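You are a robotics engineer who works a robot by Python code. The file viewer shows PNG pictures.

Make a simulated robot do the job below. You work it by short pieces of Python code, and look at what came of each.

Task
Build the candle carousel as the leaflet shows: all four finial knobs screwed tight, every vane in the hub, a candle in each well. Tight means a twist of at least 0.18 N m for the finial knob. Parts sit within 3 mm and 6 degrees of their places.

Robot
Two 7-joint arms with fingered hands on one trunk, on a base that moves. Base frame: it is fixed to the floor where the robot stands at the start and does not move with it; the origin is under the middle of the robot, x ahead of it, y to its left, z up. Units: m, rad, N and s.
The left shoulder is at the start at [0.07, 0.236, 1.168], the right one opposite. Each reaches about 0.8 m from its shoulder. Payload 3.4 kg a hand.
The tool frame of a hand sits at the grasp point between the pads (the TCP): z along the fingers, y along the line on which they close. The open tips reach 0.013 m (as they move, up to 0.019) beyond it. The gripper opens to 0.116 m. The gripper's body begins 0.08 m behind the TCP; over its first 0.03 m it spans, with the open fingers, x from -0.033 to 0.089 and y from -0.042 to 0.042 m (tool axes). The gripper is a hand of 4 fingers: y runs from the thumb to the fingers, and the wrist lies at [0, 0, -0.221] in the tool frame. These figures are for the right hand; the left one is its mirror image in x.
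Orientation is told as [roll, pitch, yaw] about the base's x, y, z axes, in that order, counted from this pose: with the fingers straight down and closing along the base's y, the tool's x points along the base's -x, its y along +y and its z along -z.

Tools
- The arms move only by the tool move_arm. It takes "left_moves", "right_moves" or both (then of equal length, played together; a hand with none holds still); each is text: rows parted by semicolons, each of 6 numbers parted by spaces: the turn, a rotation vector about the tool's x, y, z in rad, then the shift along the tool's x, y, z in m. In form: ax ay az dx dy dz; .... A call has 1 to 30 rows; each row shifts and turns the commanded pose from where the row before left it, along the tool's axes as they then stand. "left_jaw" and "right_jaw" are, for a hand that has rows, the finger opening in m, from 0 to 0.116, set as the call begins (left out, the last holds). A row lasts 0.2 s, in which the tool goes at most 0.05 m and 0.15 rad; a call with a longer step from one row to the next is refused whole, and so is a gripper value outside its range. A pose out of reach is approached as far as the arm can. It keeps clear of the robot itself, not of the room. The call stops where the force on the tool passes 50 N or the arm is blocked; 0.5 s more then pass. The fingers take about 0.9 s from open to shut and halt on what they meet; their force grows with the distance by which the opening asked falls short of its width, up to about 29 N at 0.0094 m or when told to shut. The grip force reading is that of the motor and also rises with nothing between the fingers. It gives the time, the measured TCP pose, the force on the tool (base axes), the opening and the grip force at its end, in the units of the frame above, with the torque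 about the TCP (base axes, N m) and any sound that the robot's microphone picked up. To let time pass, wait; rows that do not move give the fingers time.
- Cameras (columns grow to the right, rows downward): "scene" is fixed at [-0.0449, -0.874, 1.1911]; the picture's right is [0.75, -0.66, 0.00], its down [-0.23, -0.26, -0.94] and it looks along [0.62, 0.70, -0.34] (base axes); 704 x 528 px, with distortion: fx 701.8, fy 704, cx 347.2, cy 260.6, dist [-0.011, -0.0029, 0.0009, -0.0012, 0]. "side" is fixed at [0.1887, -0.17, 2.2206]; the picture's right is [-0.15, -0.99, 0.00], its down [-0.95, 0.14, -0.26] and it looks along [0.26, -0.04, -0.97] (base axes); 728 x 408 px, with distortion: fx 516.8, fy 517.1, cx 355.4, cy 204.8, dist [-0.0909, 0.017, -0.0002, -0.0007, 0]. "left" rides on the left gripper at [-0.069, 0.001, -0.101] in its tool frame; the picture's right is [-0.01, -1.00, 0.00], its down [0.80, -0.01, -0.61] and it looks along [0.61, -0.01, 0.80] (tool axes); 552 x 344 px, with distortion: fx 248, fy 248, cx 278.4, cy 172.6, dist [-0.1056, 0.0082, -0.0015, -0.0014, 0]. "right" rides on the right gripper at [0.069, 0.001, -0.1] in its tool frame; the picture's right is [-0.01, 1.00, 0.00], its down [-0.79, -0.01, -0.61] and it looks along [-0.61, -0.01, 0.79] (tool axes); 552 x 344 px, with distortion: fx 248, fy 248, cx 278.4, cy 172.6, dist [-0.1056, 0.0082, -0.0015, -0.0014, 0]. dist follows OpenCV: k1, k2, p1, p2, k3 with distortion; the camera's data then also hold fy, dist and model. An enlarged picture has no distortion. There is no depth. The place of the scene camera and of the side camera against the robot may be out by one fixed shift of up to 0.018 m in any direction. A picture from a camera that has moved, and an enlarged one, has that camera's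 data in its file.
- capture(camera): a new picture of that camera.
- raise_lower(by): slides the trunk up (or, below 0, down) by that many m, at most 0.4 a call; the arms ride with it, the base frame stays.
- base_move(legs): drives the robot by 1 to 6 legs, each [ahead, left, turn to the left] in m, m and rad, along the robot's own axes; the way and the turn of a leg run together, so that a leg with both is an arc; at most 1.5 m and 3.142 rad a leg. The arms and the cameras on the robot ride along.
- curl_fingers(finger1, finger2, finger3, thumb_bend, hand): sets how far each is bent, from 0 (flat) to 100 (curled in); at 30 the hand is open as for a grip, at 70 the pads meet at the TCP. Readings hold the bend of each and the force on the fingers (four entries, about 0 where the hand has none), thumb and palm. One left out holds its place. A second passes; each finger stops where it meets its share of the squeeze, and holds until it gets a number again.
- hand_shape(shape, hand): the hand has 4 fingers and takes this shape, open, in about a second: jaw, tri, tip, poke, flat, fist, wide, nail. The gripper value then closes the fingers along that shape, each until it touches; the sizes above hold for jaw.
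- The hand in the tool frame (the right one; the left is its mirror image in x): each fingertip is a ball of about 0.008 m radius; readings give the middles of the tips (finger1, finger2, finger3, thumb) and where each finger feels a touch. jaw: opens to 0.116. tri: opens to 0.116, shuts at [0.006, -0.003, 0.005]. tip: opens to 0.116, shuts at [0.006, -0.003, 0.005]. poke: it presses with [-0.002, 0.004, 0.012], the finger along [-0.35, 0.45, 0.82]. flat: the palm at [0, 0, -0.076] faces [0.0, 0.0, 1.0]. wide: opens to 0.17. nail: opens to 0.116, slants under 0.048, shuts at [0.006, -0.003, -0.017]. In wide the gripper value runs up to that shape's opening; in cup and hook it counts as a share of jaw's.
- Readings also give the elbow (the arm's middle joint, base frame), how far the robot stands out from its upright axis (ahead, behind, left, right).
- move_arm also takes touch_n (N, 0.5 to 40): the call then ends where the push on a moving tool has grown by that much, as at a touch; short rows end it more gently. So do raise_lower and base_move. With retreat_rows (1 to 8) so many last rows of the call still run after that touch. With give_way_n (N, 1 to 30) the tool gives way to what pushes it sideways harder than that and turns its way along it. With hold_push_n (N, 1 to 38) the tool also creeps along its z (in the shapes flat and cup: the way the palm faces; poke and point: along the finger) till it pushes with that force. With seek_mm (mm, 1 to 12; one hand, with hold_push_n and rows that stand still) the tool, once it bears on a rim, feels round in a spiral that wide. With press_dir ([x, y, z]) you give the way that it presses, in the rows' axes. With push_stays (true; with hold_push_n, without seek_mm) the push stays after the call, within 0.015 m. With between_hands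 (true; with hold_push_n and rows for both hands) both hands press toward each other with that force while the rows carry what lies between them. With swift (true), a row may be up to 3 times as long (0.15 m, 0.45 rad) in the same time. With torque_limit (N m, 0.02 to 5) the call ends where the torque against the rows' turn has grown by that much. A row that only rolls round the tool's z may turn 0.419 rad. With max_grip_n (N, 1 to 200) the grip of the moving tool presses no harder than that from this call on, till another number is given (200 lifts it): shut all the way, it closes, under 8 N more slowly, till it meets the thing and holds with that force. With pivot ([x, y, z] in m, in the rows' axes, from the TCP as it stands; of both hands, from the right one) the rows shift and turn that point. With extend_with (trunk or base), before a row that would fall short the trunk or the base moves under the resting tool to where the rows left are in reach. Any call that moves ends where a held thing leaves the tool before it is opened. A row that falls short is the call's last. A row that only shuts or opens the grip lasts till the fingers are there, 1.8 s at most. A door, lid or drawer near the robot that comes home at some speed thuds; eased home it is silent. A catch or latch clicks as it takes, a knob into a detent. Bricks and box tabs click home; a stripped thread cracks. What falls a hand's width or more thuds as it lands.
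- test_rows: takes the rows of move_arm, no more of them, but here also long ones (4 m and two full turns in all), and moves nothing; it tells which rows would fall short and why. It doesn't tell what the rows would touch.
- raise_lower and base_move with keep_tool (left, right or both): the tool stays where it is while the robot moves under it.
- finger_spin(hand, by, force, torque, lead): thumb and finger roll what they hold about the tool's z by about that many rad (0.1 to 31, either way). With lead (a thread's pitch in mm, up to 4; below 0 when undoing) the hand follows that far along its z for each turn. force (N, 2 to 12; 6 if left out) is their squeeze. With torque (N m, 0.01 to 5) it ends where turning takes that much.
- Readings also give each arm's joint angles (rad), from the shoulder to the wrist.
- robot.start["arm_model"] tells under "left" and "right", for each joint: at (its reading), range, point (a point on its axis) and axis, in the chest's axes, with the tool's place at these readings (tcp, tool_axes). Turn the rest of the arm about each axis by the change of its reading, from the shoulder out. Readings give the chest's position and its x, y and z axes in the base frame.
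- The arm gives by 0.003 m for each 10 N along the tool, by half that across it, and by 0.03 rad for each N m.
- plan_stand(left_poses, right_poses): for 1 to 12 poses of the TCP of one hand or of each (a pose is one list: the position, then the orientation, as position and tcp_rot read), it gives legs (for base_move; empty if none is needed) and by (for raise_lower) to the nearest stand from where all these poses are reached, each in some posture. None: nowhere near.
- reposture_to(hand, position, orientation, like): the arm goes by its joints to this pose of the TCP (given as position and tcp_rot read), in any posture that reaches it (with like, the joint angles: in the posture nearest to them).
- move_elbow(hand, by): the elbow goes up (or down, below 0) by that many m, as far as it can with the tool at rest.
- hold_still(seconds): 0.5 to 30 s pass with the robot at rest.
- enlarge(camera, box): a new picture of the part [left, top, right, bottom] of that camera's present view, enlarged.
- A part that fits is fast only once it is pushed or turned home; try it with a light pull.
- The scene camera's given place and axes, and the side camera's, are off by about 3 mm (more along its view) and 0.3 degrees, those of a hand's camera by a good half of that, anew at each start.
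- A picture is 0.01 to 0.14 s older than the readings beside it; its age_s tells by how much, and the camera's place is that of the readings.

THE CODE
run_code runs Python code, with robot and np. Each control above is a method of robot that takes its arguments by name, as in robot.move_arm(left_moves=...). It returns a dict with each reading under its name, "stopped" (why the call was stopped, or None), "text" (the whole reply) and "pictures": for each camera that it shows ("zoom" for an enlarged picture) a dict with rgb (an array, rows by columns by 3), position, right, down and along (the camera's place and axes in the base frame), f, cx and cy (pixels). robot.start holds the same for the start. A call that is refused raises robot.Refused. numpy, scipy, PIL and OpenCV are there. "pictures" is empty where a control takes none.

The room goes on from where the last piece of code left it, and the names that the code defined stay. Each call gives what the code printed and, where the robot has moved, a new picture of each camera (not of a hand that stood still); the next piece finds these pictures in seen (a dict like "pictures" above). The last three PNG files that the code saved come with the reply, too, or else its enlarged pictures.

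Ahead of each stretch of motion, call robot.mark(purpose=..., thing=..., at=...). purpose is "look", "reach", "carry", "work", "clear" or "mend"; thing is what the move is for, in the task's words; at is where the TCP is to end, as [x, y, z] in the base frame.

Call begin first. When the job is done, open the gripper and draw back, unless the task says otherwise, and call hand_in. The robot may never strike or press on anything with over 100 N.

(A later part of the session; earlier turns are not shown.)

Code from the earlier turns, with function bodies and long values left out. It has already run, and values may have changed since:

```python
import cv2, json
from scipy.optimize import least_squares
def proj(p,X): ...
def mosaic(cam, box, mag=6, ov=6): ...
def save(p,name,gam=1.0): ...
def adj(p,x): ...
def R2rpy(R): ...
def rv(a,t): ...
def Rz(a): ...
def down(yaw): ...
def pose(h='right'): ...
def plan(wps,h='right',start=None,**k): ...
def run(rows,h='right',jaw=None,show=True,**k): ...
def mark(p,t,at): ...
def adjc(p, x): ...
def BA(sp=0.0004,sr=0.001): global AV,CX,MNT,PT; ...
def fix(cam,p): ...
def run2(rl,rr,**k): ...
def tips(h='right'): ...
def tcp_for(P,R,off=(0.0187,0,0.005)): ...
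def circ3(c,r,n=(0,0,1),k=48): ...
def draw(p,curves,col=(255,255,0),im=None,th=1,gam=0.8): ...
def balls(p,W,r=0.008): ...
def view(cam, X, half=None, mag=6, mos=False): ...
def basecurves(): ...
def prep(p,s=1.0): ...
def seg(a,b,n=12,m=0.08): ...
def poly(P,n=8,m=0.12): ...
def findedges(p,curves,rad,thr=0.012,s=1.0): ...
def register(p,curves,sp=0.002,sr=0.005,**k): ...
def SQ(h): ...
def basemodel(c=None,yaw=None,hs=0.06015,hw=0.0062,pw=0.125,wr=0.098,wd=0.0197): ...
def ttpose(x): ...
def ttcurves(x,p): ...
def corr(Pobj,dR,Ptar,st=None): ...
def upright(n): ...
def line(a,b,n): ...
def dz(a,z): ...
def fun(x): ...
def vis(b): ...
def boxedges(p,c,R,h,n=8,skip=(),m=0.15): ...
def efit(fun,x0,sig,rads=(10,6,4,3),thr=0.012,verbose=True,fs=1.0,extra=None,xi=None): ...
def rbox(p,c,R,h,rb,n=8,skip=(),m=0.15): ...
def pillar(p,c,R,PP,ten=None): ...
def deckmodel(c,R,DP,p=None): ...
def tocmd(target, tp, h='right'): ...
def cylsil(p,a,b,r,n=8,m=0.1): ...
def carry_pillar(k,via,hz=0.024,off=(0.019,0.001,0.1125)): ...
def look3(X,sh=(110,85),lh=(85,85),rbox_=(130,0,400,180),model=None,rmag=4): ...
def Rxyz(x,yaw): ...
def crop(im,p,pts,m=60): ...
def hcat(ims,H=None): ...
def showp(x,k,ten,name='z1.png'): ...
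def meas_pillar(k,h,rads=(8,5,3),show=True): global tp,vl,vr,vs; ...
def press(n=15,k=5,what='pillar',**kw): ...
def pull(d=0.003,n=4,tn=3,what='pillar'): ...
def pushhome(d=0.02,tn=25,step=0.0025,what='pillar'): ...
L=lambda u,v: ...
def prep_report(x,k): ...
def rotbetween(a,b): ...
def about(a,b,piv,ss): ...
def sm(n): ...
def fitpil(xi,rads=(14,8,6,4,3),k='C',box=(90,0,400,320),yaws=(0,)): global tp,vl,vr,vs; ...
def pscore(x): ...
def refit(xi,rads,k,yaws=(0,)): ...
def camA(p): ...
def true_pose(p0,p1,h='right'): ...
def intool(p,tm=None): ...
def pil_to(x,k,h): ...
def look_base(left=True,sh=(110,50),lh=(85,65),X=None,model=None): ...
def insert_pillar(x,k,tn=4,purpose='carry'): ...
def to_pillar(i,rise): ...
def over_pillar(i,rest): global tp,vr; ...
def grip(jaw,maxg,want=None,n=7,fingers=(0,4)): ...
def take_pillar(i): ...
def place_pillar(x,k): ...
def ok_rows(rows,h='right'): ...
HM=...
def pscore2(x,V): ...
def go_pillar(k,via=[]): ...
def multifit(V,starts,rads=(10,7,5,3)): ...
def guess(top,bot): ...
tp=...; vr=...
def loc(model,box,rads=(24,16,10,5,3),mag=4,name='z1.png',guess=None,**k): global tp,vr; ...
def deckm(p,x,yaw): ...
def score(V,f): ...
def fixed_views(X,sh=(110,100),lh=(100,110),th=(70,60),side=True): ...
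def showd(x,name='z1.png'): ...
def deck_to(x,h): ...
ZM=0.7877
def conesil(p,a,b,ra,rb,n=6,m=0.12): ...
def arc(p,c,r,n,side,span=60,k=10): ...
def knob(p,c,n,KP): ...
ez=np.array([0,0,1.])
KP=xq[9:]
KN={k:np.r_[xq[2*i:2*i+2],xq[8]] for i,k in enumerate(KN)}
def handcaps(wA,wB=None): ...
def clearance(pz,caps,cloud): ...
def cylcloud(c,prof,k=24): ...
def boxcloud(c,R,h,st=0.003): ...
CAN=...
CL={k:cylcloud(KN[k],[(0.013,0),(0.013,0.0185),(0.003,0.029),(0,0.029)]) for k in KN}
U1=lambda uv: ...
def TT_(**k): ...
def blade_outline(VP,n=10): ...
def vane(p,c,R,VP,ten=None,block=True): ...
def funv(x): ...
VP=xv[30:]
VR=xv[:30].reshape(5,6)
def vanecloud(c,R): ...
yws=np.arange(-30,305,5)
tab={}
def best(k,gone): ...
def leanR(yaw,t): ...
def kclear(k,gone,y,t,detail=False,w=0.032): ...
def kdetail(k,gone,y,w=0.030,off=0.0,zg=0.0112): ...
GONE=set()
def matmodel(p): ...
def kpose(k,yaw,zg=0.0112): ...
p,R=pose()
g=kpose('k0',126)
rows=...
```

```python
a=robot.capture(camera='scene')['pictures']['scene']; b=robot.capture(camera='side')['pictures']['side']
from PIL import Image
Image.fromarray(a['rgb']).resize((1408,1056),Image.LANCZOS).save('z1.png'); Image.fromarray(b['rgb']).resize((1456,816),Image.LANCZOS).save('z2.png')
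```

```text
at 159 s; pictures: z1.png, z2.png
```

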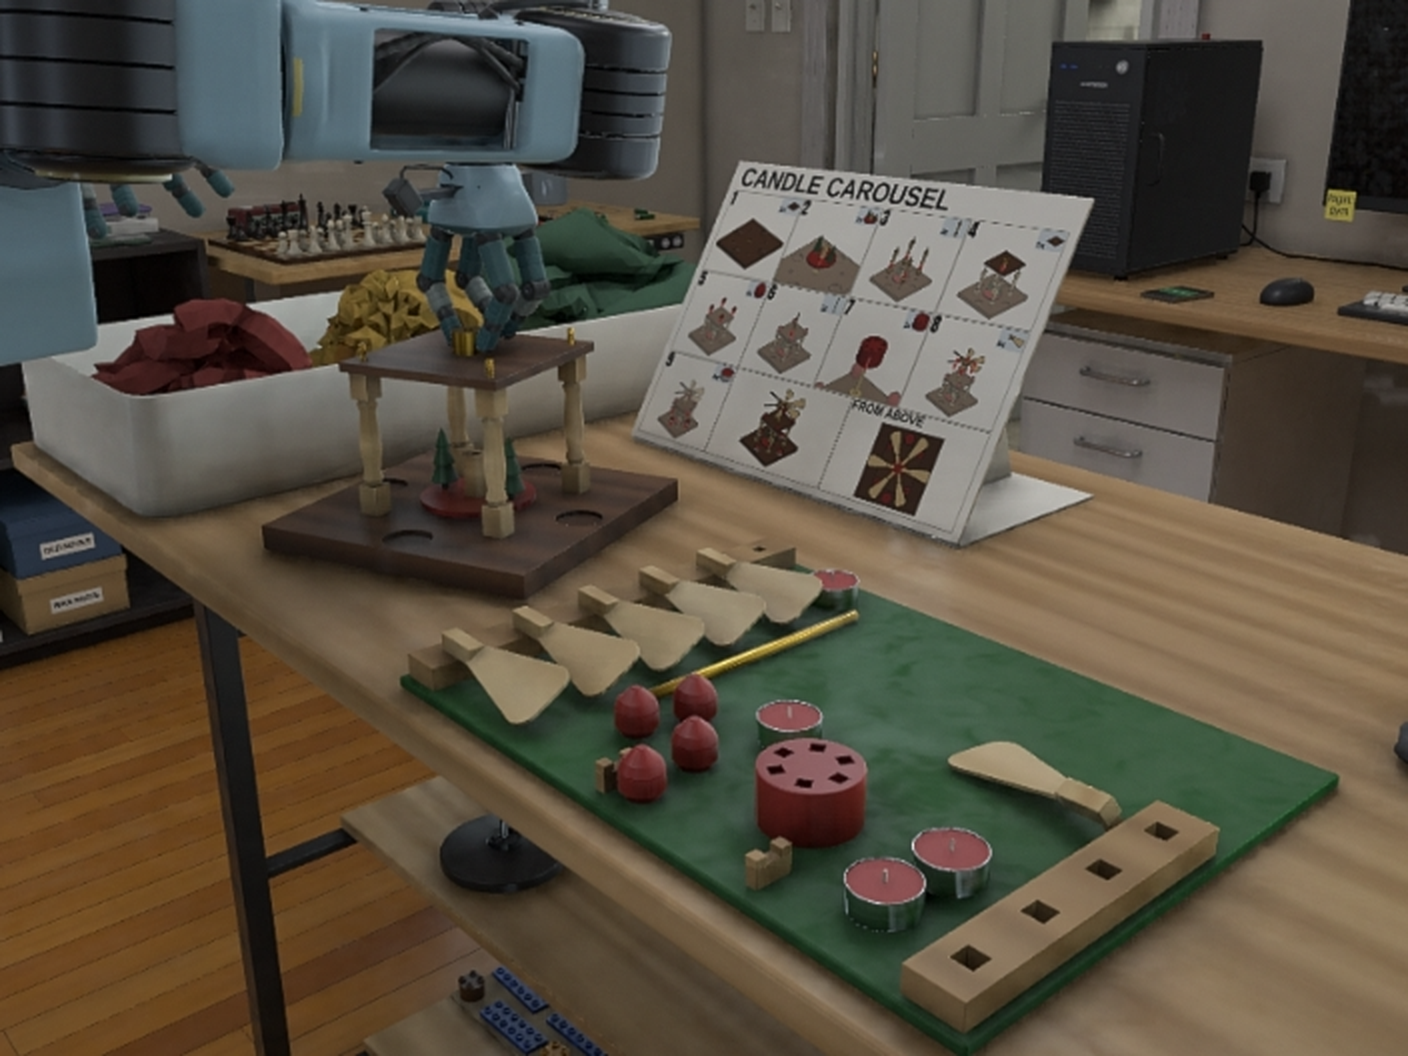

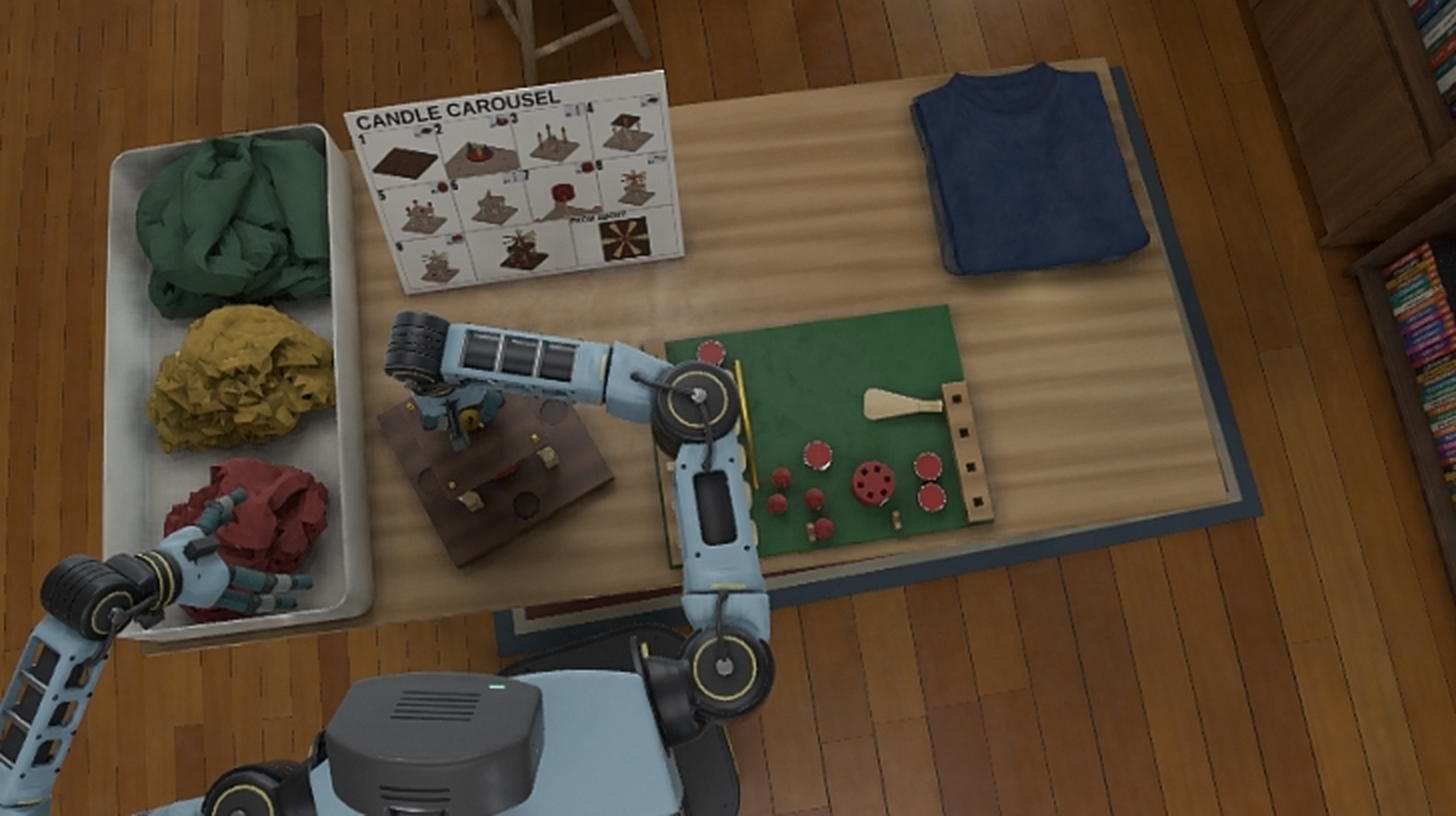

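```python
st=pose()
g0=kpose('k0',126)
hov=dz(g0,0.032)
wps=[(st[0]+[0,0,0.042],st[1],0.02),(np.array([0.535,-0.13,0.985]),down(55),0.08),(np.array([0.445,-0.325,0.905]),down(112),0.05),(hov[0]+[0,0,0.02],hov[1],0.02),hov]
rows=plan(wps,v=0.042,w=0.14)
print(len(rows),hov[0])
if ok_rows(rows):
    mark('clear','deck',st[0]+[0,0,0.042])
    run([np.zeros(6)]*3,jaw=0.044,show=True); tips()
    rows=plan(wps,v=0.042,w=0.14)
    mark('reach','finial knob',hov[0])
    run(rows); tips()
```

```text
19 [ 0.37   -0.3246  0.8354]
t 160.8 stop: None | p [0.5849, 0.1035, 0.9432] rpy [0.2 0.9 9.3] F [-0.3, 0.4, 0.1] M [0.0, 0.0, -0.01] w 0.0441 g 0.0
   >> right joints allow a turn about the tool's z of: [0.349, -5.585]
tips tool [[0.0191, 0.0301, 0.0036], [-0.0181, 0.0302, 0.0048], [-0.0192, -0.0302, 0.0046], [0.019, -0.0299, 0.0043]] forces [0.1, 0.0, 0.2, 0.0, 0.1, 0.0]
t 165.9 stop: None | p [0.3692, -0.3244, 0.8359] rpy [ -0.1   0.2 125.8] F [-0.1, -0.2, -0.1] M [0.01, 0.0, 0.0] w 0.044 g 0.0
   >> right joints allow a turn about the tool's z of: [3.142, -2.967]
tips tool [[0.0192, 0.0298, 0.0051], [-0.0191, 0.031, 0.0042], [-0.0192, -0.0302, 0.0046], [0.019, -0.0299, 0.0043]] forces [0.0, 0.1, 0.0, 0.0, 0.0, 0.1]
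at 166 s; pictures: scene, right, side
```

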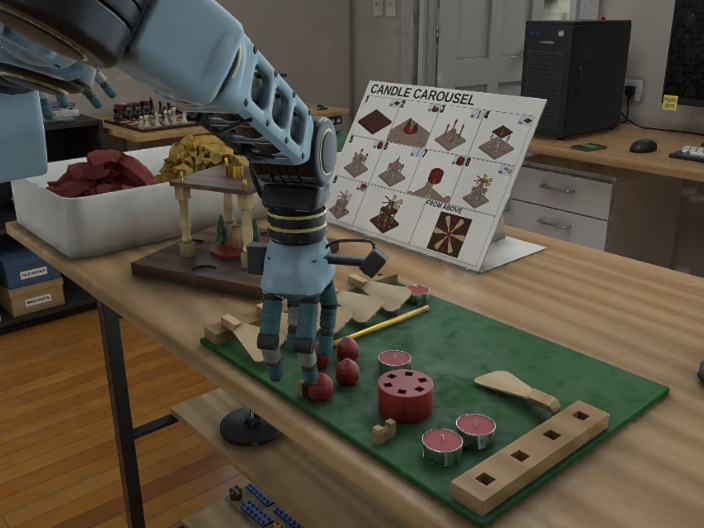

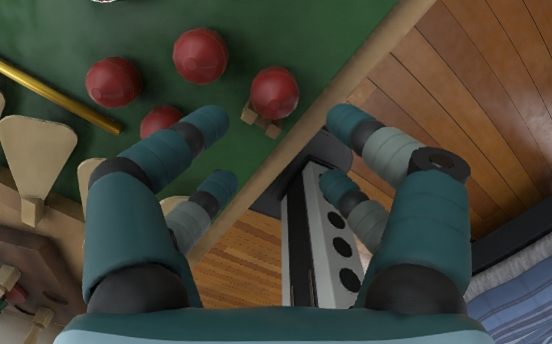

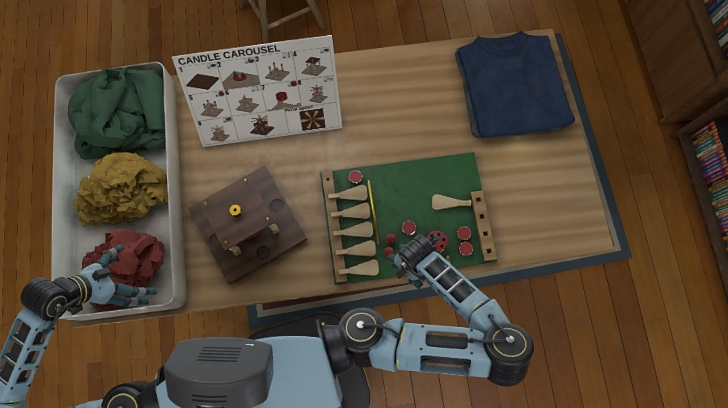

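```python
def km(p):
    cur=[]
    for k in ('k0','k1','k3'): cur+=knob(p,KN[k],ez,KP)
    for i in (0,1): cur+=vane(p,VR[i,:3],Rxyz(VR[i,3:],-90.4),VP)
    return cur
loc(km,(0,0,330,230),rads=(16,10,5,3))
print(score([vr],km))
vs=view('scene',KN['k1']+[0,0,0.02],half=(75,65)); prep(vs)
save(draw(vs,sum([knob(vs,KN[k],ez,KP) for k in KN],[])),'z2.png')
print(tp[0],R2rpy(tp[1]))
```

```text
fit n 104 med|r| 0.68 inl 0.7 x [-0.0028  0.0006  0.0014 -0.006  -0.0063 -0.0035] sd [0.0004 0.0002 0.0002 0.0016 0.0025 0.0009]
true-read [-1.1515 -0.4302  0.0651]
[0.25]
[ 0.368  -0.3248  0.836 ] [-0.0016  0.0119  2.1965]
at 166 s; pictures: z1.png, z2.png
```

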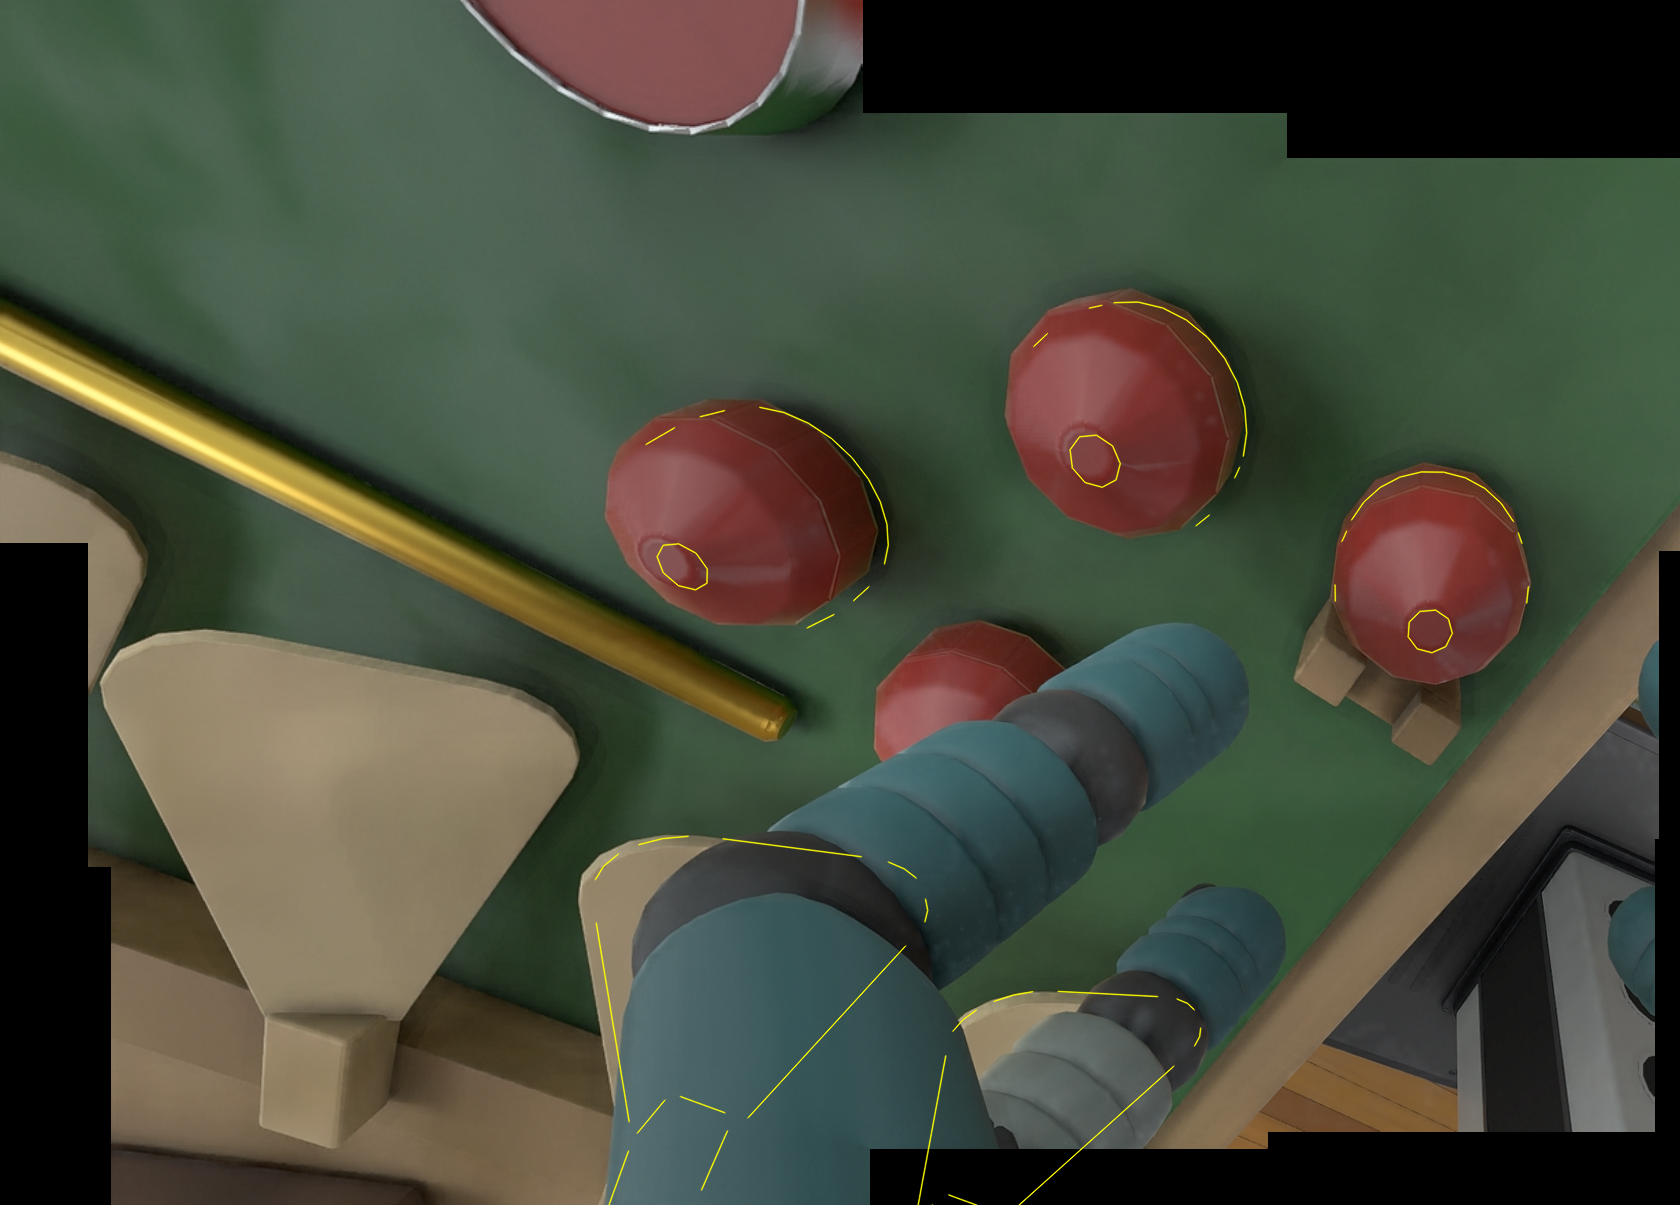

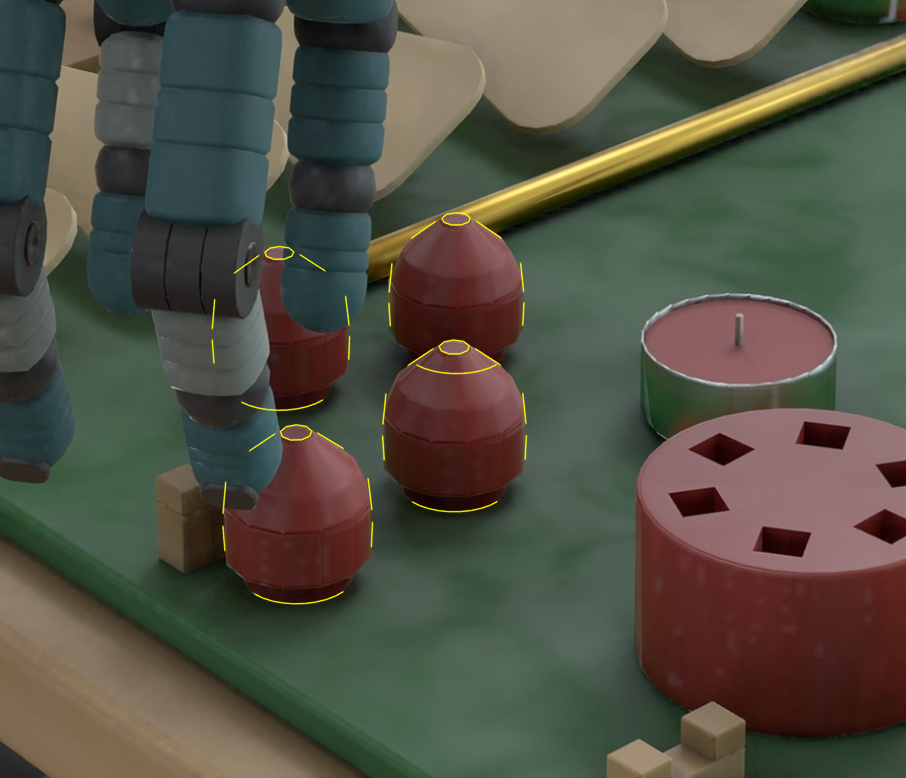

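```python
def knob12(p,c,R,KR,crease=True,n=3):
    a=np.arange(13)*np.pi/6; U=np.c_[np.cos(a),np.sin(a)]
    Vx=[np.c_[r*U,np.full(13,z)] for r,z in KR]; cam=R.T@(p['position']-c)
    nb=len(KR)-1; fv=np.zeros((nb+2,12),bool)
    for b in range(nb):
        for j in range(12):
            nn=np.cross(Vx[b][j+1]-Vx[b][j],Vx[b+1][j]-Vx[b][j]); fv[b+1,j]=vis(nn@(cam-Vx[b][j])>0)
    fv[0]=vis(cam[2]<KR[0][1]); fv[-1]=vis(cam[2]>KR[-1][1])
    out=[]; W=lambda q:c+R@q
    for b in range(nb+1):
        for j in range(12):
            if fv[b,j]!=fv[b+1,j] and (b<nb or True): out.append(seg(W(Vx[b][j]),W(Vx[b][j+1]),n,0.2))
    for b in range(nb):
        for j in range(12):
            if fv[b+1,j]!=fv[b+1,j-1]: out.append(seg(W(Vx[b][j]),W(Vx[b+1][j]),n,0.2))
    return out
KR=[(0.0098,0.0030),(0.0136,0.0050),(0.0136,0.0145),(0.0112,0.0205),(0.0035,0.0285)]
vr0=fix('right',mosaic('right',[60,0,330,150],mag=5)); prep(vr0)
KY={}
def kfit(V,k,c0,yaw0,KRv=None,sig=(0.002,0.002,0.0003,0.1),rads=(14,8,5,3),verbose=False):
    f=lambda x:[(p,knob12(p,x[:3],Rz(x[3]),KRv or KR)) for p in V]
    return efit(f,np.r_[c0,yaw0],list(sig),rads=rads,thr=0.008,verbose=verbose)
for k in ('k0','k1','k3'):
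    best=None
    for y0 in np.radians([0,10,20]):
        x=kfit([vs],k,KN[k],y0,sig=(0.0003,0.0003,0.0002,0.1),rads=(6,4,3))
        xr=kfit([vr0],k,KN[k],y0,sig=(0.002,0.002,0.0001,0.1))
        sc=score([vr0],lambda p:knob12(p,xr[:3],Rz(xr[3]),KR))[0]
        print(k,np.degrees(y0),x,np.degrees(x[3])%30,'|',xr,np.degrees(xr[3])%30,sc)
        if best is None or sc>best[0]: best=(sc,xr)
    KY[k]=best[1]
save(draw(vr0,sum([knob12(vr0,KY[k][:3],Rz(KY[k][3]),KR) for k in KY],[])),'z1.png')
save(draw(vs,sum([knob12(vs,KN[k],Rz(KY[k][3]),KR) for k in KY],[])),'z2.png')
```

```text
k0 0.0 [ 0.3812 -0.3401  0.7877  0.0448] 2.564212606890402 | [ 0.3812 -0.3397  0.7877  0.1108] 6.34760992188691 0.3
k0 10.0 [ 0.3811 -0.34    0.7877  0.1647] 9.43935059758488 | [ 0.3813 -0.3396  0.7877  0.1261] 7.226502897814298 0.31
k0 20.0 [ 0.3812 -0.34    0.7877  0.4258] 24.39705959459477 | [ 0.3817 -0.3387  0.7877  0.2385] 13.66595238872376 0.53
k1 0.0 [ 0.424  -0.3346  0.7877  0.0021] 0.12229604162136817 | [ 0.4249 -0.3352  0.7877  0.0174] 0.9982440517967266 0.3
k1 10.0 [ 0.424  -0.3346  0.7877  0.1186] 6.793038145541119 | [ 0.4245 -0.3346  0.7877  0.2997] 17.16989312534004 0.23
k1 20.0 [ 0.424  -0.3345  0.7877  0.457 ] 26.186951095450098 | [ 0.4249 -0.3352  0.7877  0.4818] 27.603965028507137 0.32
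k3 0.0 [ 0.4602 -0.2942  0.7878 -0.0688] 26.05871483459572 | [ 0.4614 -0.2943  0.7877 -0.0519] 27.024930413454236 0.38
k3 10.0 [ 0.4601 -0.2941  0.7877  0.2201] 12.61114211906103 | [ 0.4613 -0.2943  0.7877  0.0588] 3.3676388079467885 0.33
k3 20.0 [ 0.4601 -0.2942  0.7877  0.3468] 19.873032573723307 | [ 0.4614 -0.2946  0.7877  0.325 ] 18.619935158652684 0.43
at 166 s; pictures: z1.png, z2.png
```

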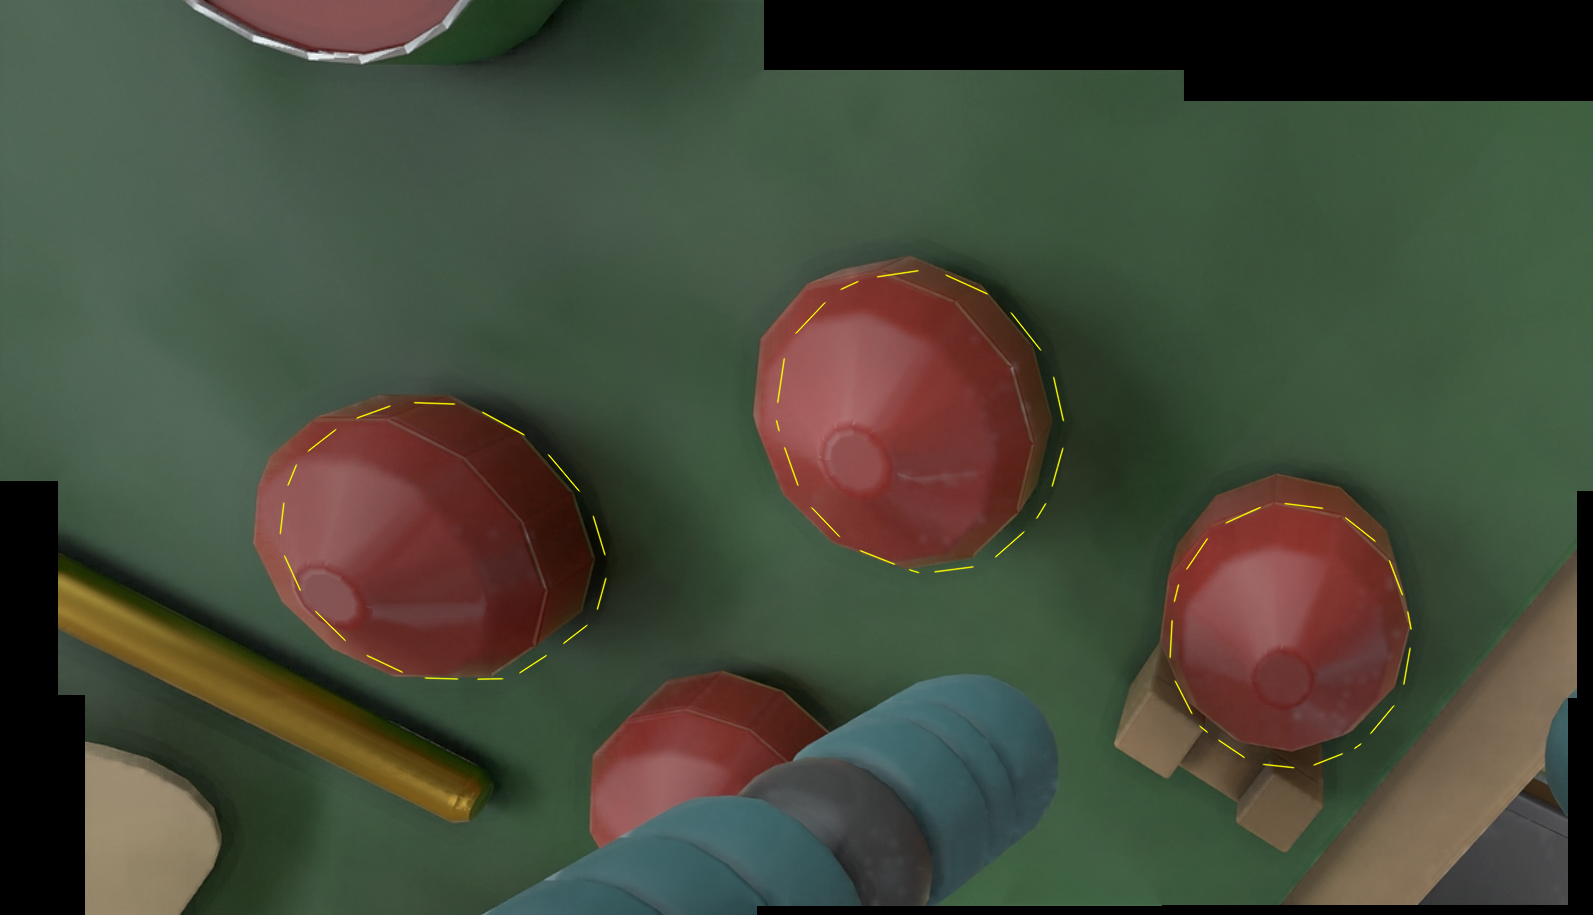

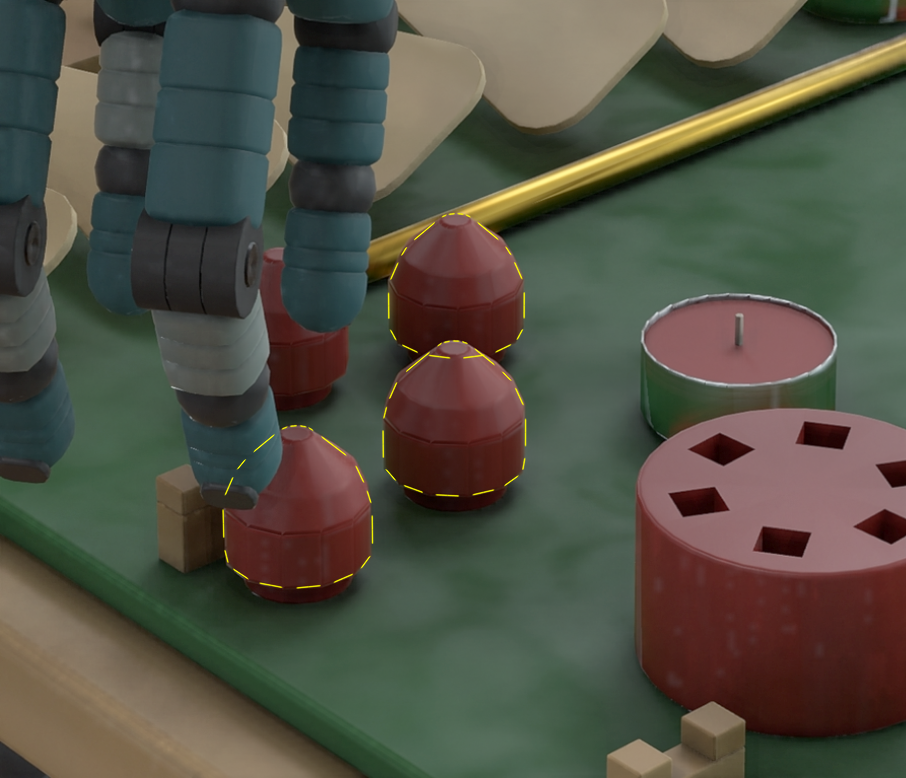

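```python
from scipy.spatial import ConvexHull
def redness(p,s=1.2):
    g=cv2.GaussianBlur(p['rgb'].astype(np.float32),(0,0),s); return (g[...,0]-g[...,1])/(g[...,0]+g[...,1]+20)
def kverts(KR):
    a=np.arange(12)*np.pi/6; return np.vstack([np.c_[r*np.cos(a),r*np.sin(a),np.full(12,z)] for r,z in KR])
def hulldist(uv,pts):
    h=ConvexHull(uv).equations; return (pts@h[:,:2].T+h[:,2]).max(1)
def outline(p,X,rad=25,n=120,field=None,lo=0.05):
    # points where the red ends, along the normals of the hull of the projected points X
    f=redness(p) if field is None else field; uv=proj(p,X); H=uv[ConvexHull(uv).vertices]; H=np.vstack([H,H[:1]])
    L=np.r_[0,np.cumsum(np.linalg.norm(np.diff(H,axis=0),axis=1))]; s=np.linspace(0,L[-1],n,endpoint=False)
    P=np.c_[np.interp(s,L,H[:,0]),np.interp(s,L,H[:,1])]; T=np.roll(P,-2,0)-np.roll(P,2,0); N=np.c_[T[:,1],-T[:,0]]; N/=np.linalg.norm(N,axis=1)[:,None]
    if ((P-P.mean(0))*N).sum()<0: N=-N
    t=np.arange(-rad,rad+.1,0.5); out=[]
    for a,b in zip(P,N):
        q=(a+t[:,None]*b).astype(np.float32); v=cv2.remap(f,q[:,:1],q[:,1:],cv2.INTER_LINEAR).ravel(); g=-np.gradient(cv2.GaussianBlur(v[:,None],(0,0),2).ravel())
        i=int(np.argmax(g))
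        if 6<i<len(t)-7 and v[i-6]-v[i+6]>lo and v[i-6]>0.15: 
            w=np.maximum(g[i-4:i+5],0); out.append(a+b*(t[i-4:i+5]@w/w.sum()))
    return np.array(out).reshape(-1,2)
ks=['k0','k1','k3']
KR=[(0.0098,0.0),(0.0136,0.0050),(0.0136,0.0145),(0.0112,0.0205),(0.0033,0.029)]
def unpack(x):
    KRx=[(x[18],0.0),(x[19],x[20]),(x[19],x[21]),(x[22],x[23]),(x[24],x[25])]
    return adj(vr0,x[:6]),[(np.array([x[6+3*i],x[7+3*i],ZM]),x[8+3*i]) for i in range(3)],KRx
x0=np.r_[np.zeros(6),np.concatenate([np.r_[KN[k][:2],0] for k in ks]),0,0,0,0.0098,0.0136,0.005,0.0145,0.0112,0.0205,0.0033,0.029]
sig=np.r_[[0.002]*3,[0.005]*3,[0.0006,0.0006,1]*3,1,1,1,[0.001]*8]
x=x0.copy(); fr=redness(vr0); fs=redness(vs)
for it,rad in enumerate((40,25,12,8)):
    vv,KK,KRx=unpack(x); Vt=kverts(KRx)
    Or=[outline(vv,c+Vt@Rz(y).T,rad,field=fr) for c,y in KK]; Os=[outline(vs,c+Vt@Rz(y).T,8,field=fs) for c,y in KK]
    def res(x):
        vv,KK,KRx=unpack(x); Vt=kverts(KRx); r=[]
        for (c,y),o,o2 in zip(KK,Or,Os):
            X=c+Vt@Rz(y).T; r+=[hulldist(proj(vv,X),o),hulldist(proj(vs,X),o2)]
        r=np.concatenate(r); k=max(1.0,rad/8); r=np.sign(r)*k*np.sqrt(np.log1p((r/k)**2))
        return np.r_[r/1.5,(x-x0)/sig]
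    if it in(1,2):
        for i in range(3):
            cs=[]
            for y in np.radians(np.arange(0,30,2)): xx=x.copy(); xx[8+3*i]=y; cs.append((np.sum(res(xx)**2),y))
            x[8+3*i]=min(cs)[1]
    s=least_squares(res,x,x_scale=np.minimum(sig,0.1)); x=s.x; print(rad,s.cost,len(s.fun))
vr,KK,KRx=unpack(x); print(x[:6],KK,np.round(KRx,4)); tp=true_pose(None,vr); print('true-read',1000*(tp[0]-pose()[0]),np.degrees(R2rpy(tp[1])))
im=draw(vr,sum([knob12(vr,c,Rz(y),KRx)+[circ3(c+[0,0,KRx[-1][1]],KRx[-1][0]),c+kverts([KRx[2]])@Rz(y).T] for c,y in KK],[])); save(im,'z1.png')
save(draw(vs,sum([knob12(vs,c,Rz(y),KRx)+[c+kverts([KRx[2]])@Rz(y).T] for c,y in KK],[])),'z2.png')
```

```text
40 179.11396926672117 591
25 166.52188832408075 633
12 94.05901739212567 630
8 65.93300420040588 626
[-0.0032 -0.     -0.0014  0.0054 -0.0001 -0.0041] [(array([ 0.381 , -0.3404,  0.7877]), np.float64(0.15061572034207377)), (array([ 0.4235, -0.335 ,  0.7877]), np.float64(-0.010116828098928185)), (array([ 0.4598, -0.2946,  0.7877]), np.float64(0.3376519711673706))] [[0.01   0.    ]
 [0.0135 0.0055]
 [0.0135 0.0163]
 [0.0111 0.022 ]
 [0.0028 0.0292]]
true-read [-2.1602  0.1233 -1.8459] [ -0.1904  -0.0568 125.8176]
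at 166 s; pictures: z1.png, z2.png
```

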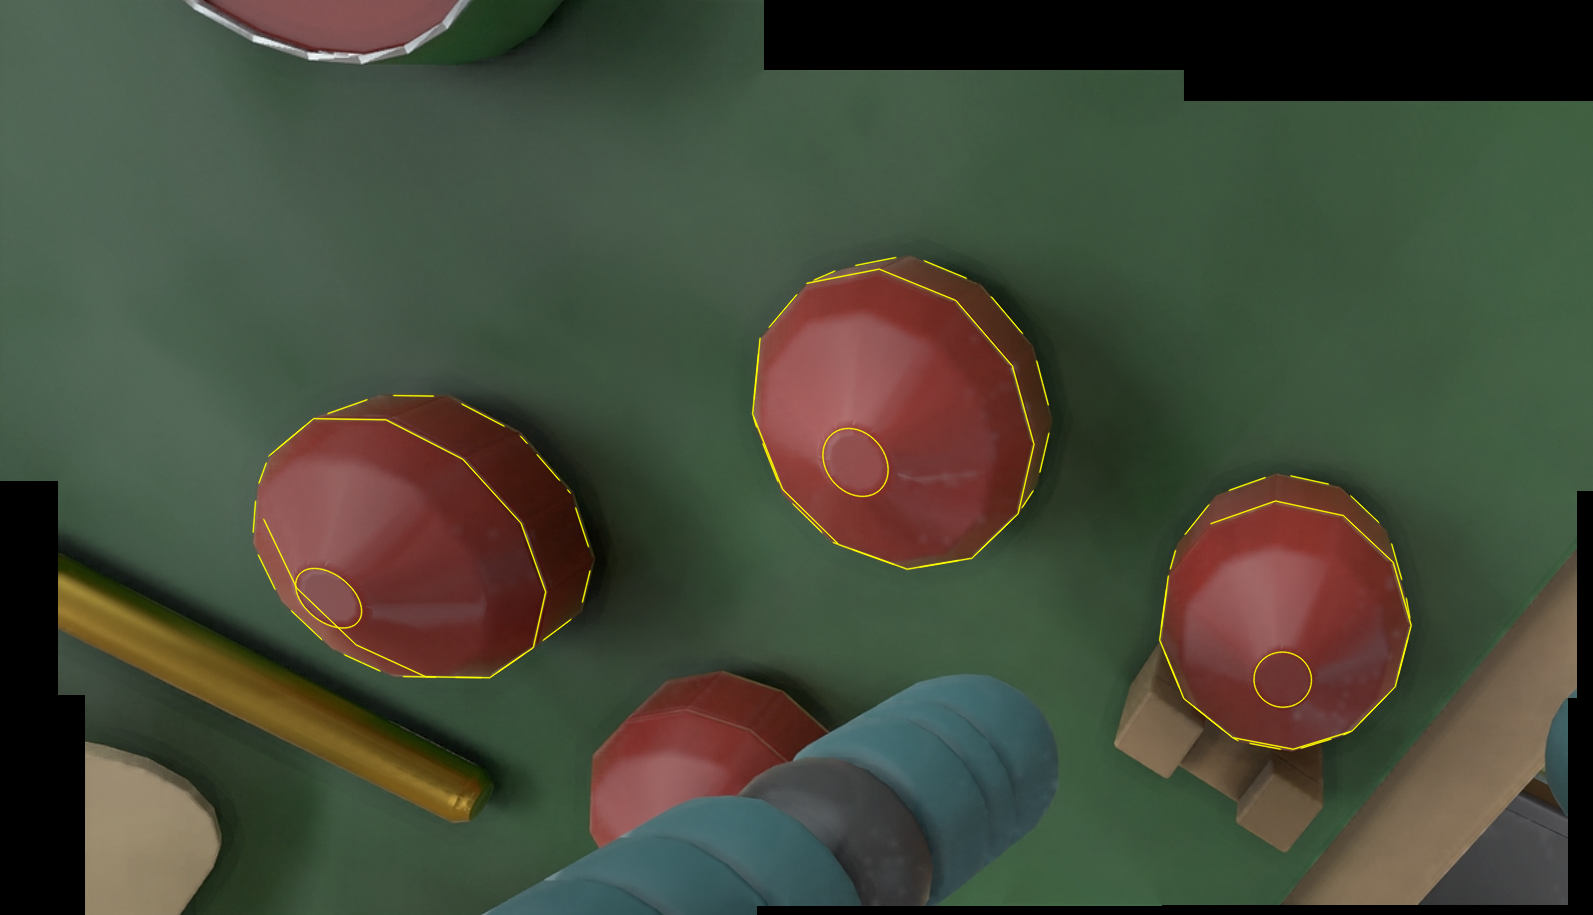

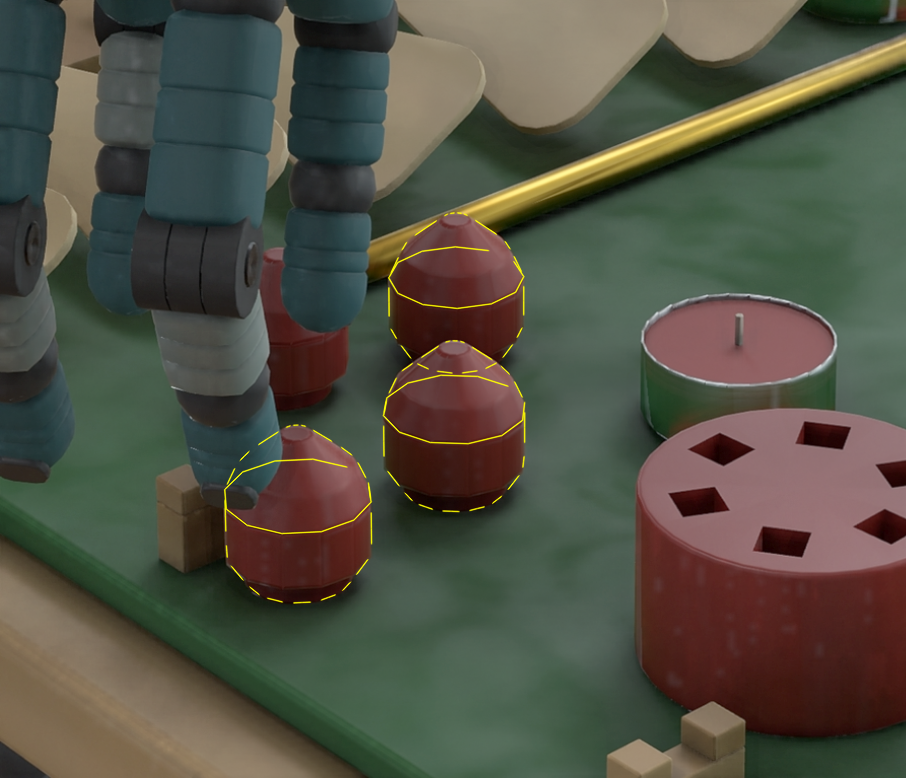

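```python
KR=[(0.010,0.0),(0.0135,0.0055),(0.0135,0.0163),(0.0111,0.022),(0.0028,0.0292)]
KY={}
for k,(c,y) in zip(ks,KK): KN[k]=c.copy(); KY[k]=np.degrees(y)%30
print(KY)
cl={k:v for k,v in CL.items() if k!='k0'}
cr=CL['cr0']; print(cr.min(0),cr.max(0))
save(draw(vr,[q[None] for q in cr[cr[:,2]>cr[:,2].max()-1e-4]]),'z1.png')
for y in (100,105,110,113.6,120,126,132,138,143.6,150):
    g=kpose('k0',y,0.011); out=[]
    for w in (0.033,0.0):
        caps=handcaps(0.033 if w else 0.025,w)
        c={k:clearance(g,caps,v) for k,v in cl.items()}; k=min(c,key=c.get); out.append((k,round(1000*c[k],1)))
    print(y,out)
```

```text
{'k0': np.float64(8.629645103923526), 'k1': np.float64(29.420348447872055), 'k3': np.float64(19.346032892163297)}
[ 0.3639 -0.3267  0.7877] [ 0.3899 -0.3183  0.8053]
100 [('k1', np.float64(-7.9)), ('k1', np.float64(-5.1))]
105 [('k1', np.float64(-7.1)), ('k1', np.float64(-4.3))]
110 [('k1', np.float64(-5.8)), ('k1', np.float64(-3.7))]
113.6 [('k1', np.float64(-4.9)), ('k1', np.float64(-2.6))]
120 [('k1', np.float64(-2.3)), ('k1', np.float64(-0.7))]
126 [('k1', np.float64(0.7)), ('cr0', np.float64(-0.7))]
132 [('cr0', np.float64(0.9)), ('cr0', np.float64(-2.2))]
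138 [('cr0', np.float64(-1.0)), ('cr0', np.float64(-3.5))]
143.6 [('cr0', np.float64(-2.6)), ('cr0', np.float64(-5.0))]
150 [('cr0', np.float64(-5.0)), ('cr0', np.float64(-7.2))]
at 166 s; pictures: z1.png
```

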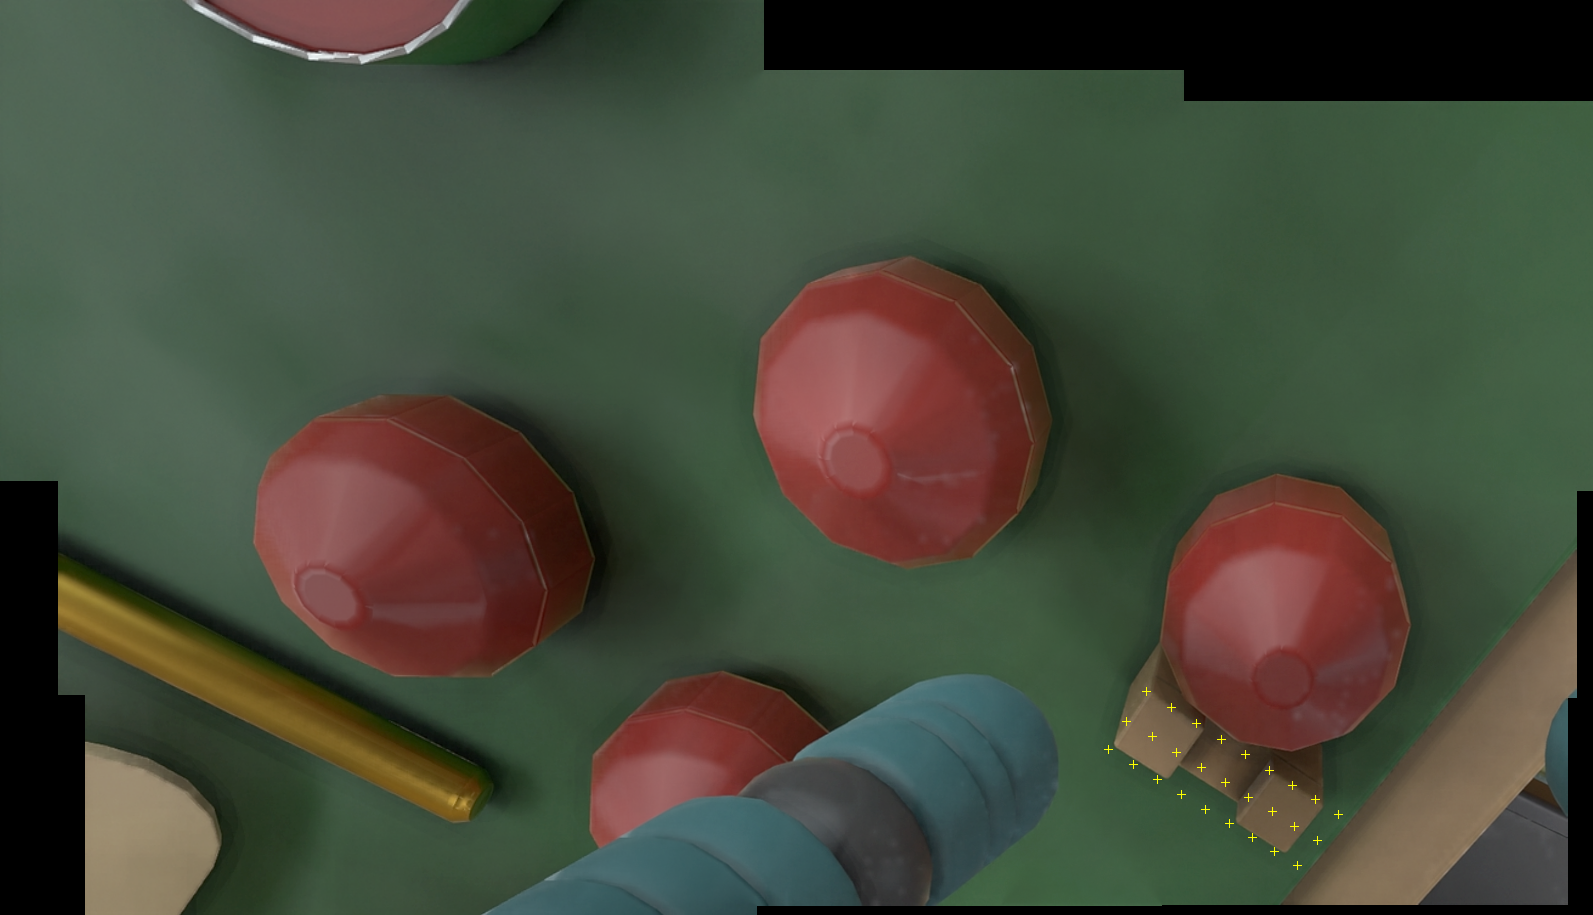

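```python
g=tocmd(kpose('k0',126.5,0.0113),tp); st=pose()
mid=(np.r_[g[0][:2],st[0][2]-0.010],g[1])
rows=plan([(mid[0],mid[1],0.004),g],v=0.006,w=0.05,ease=1.5)
mark('reach','finial knob',g[0]); run(rows,jaw=0.032,touch_n=4); tips(); print(g[0],len(rows))
def kloc(k,box,c0=None,others=(),name='z1.png',mag=5):
    # knob k (and resting neighbours) against the hand camera; returns the knob's foot in the tool frame
    global vr,tp
    v0=fix('right',mosaic('right',list(box),mag=mag)); fr=redness(v0); Vt=kverts(KR)
    K=[k]+list(others); x0=np.r_[np.zeros(6),np.radians(KY[k])]; sig=np.r_[[0.002]*3,[0.004]*3,0.2]; x=x0.copy()
    def XX(x): return [KN[j]+Vt@Rz(x[6] if j==k else np.radians(KY[j])).T for j in K]
    for rad in (45,25,12,8):
        O=[outline(adj(v0,x[:6]),X,rad,field=fr) for X in XX(x)]
        def res(x):
            vv=adj(v0,x[:6]); r=np.concatenate([hulldist(proj(vv,X),o) for X,o in zip(XX(x),O)]); kk=max(1.0,rad/8)
            return np.r_[np.sign(r)*kk*np.sqrt(np.log1p((r/kk)**2))/1.5,(x-x0)/sig]
        s=least_squares(res,x,x_scale=sig); x=s.x
    vr=adj(v0,x[:6]); tp=true_pose(None,vr); print('n',len(s.fun),'cost',round(s.cost,1),'true-read',1000*(tp[0]-pose()[0]))
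    save(draw(vr,sum([knob12(vr,KN[j],Rz(x[6] if j==k else np.radians(KY[j])),KR)+[circ3(KN[j]+[0,0,0.0292],0.0028)] for j in K],[])),name)
    return tp[1].T@(KN[k]+[0,0,0.011]-tp[0])
print('knob band centre in tool',kloc('k0',(110,20,350,220),others=('k1',)))
```

```text
t 167.8 stop: None | p [0.3732, -0.3264, 0.8051] rpy [  0.    0.1 126.5] F [0.2, 0.8, 0.5] M [0.01, 0.02, 0.04] w 0.0307 g 0.0
   >> right joints allow a turn about the tool's z of: [3.142, -2.967]
tips tool [[0.0187, 0.0233, 0.0051], [-0.0188, 0.024, 0.0053], [-0.0191, -0.0226, 0.0052], [0.0188, -0.0245, 0.0051]] forces [0.0, 0.1, 0.1, 0.0, 0.1, 0.1]
[ 0.3719 -0.3253  0.8053] 7
n 192 cost 21.4 true-read [-2.8413  1.1417 -2.0999]
knob band centre in tool [0.0185 0.0004 0.0043]
at 168 s; pictures: scene, right, side, z1.png
```

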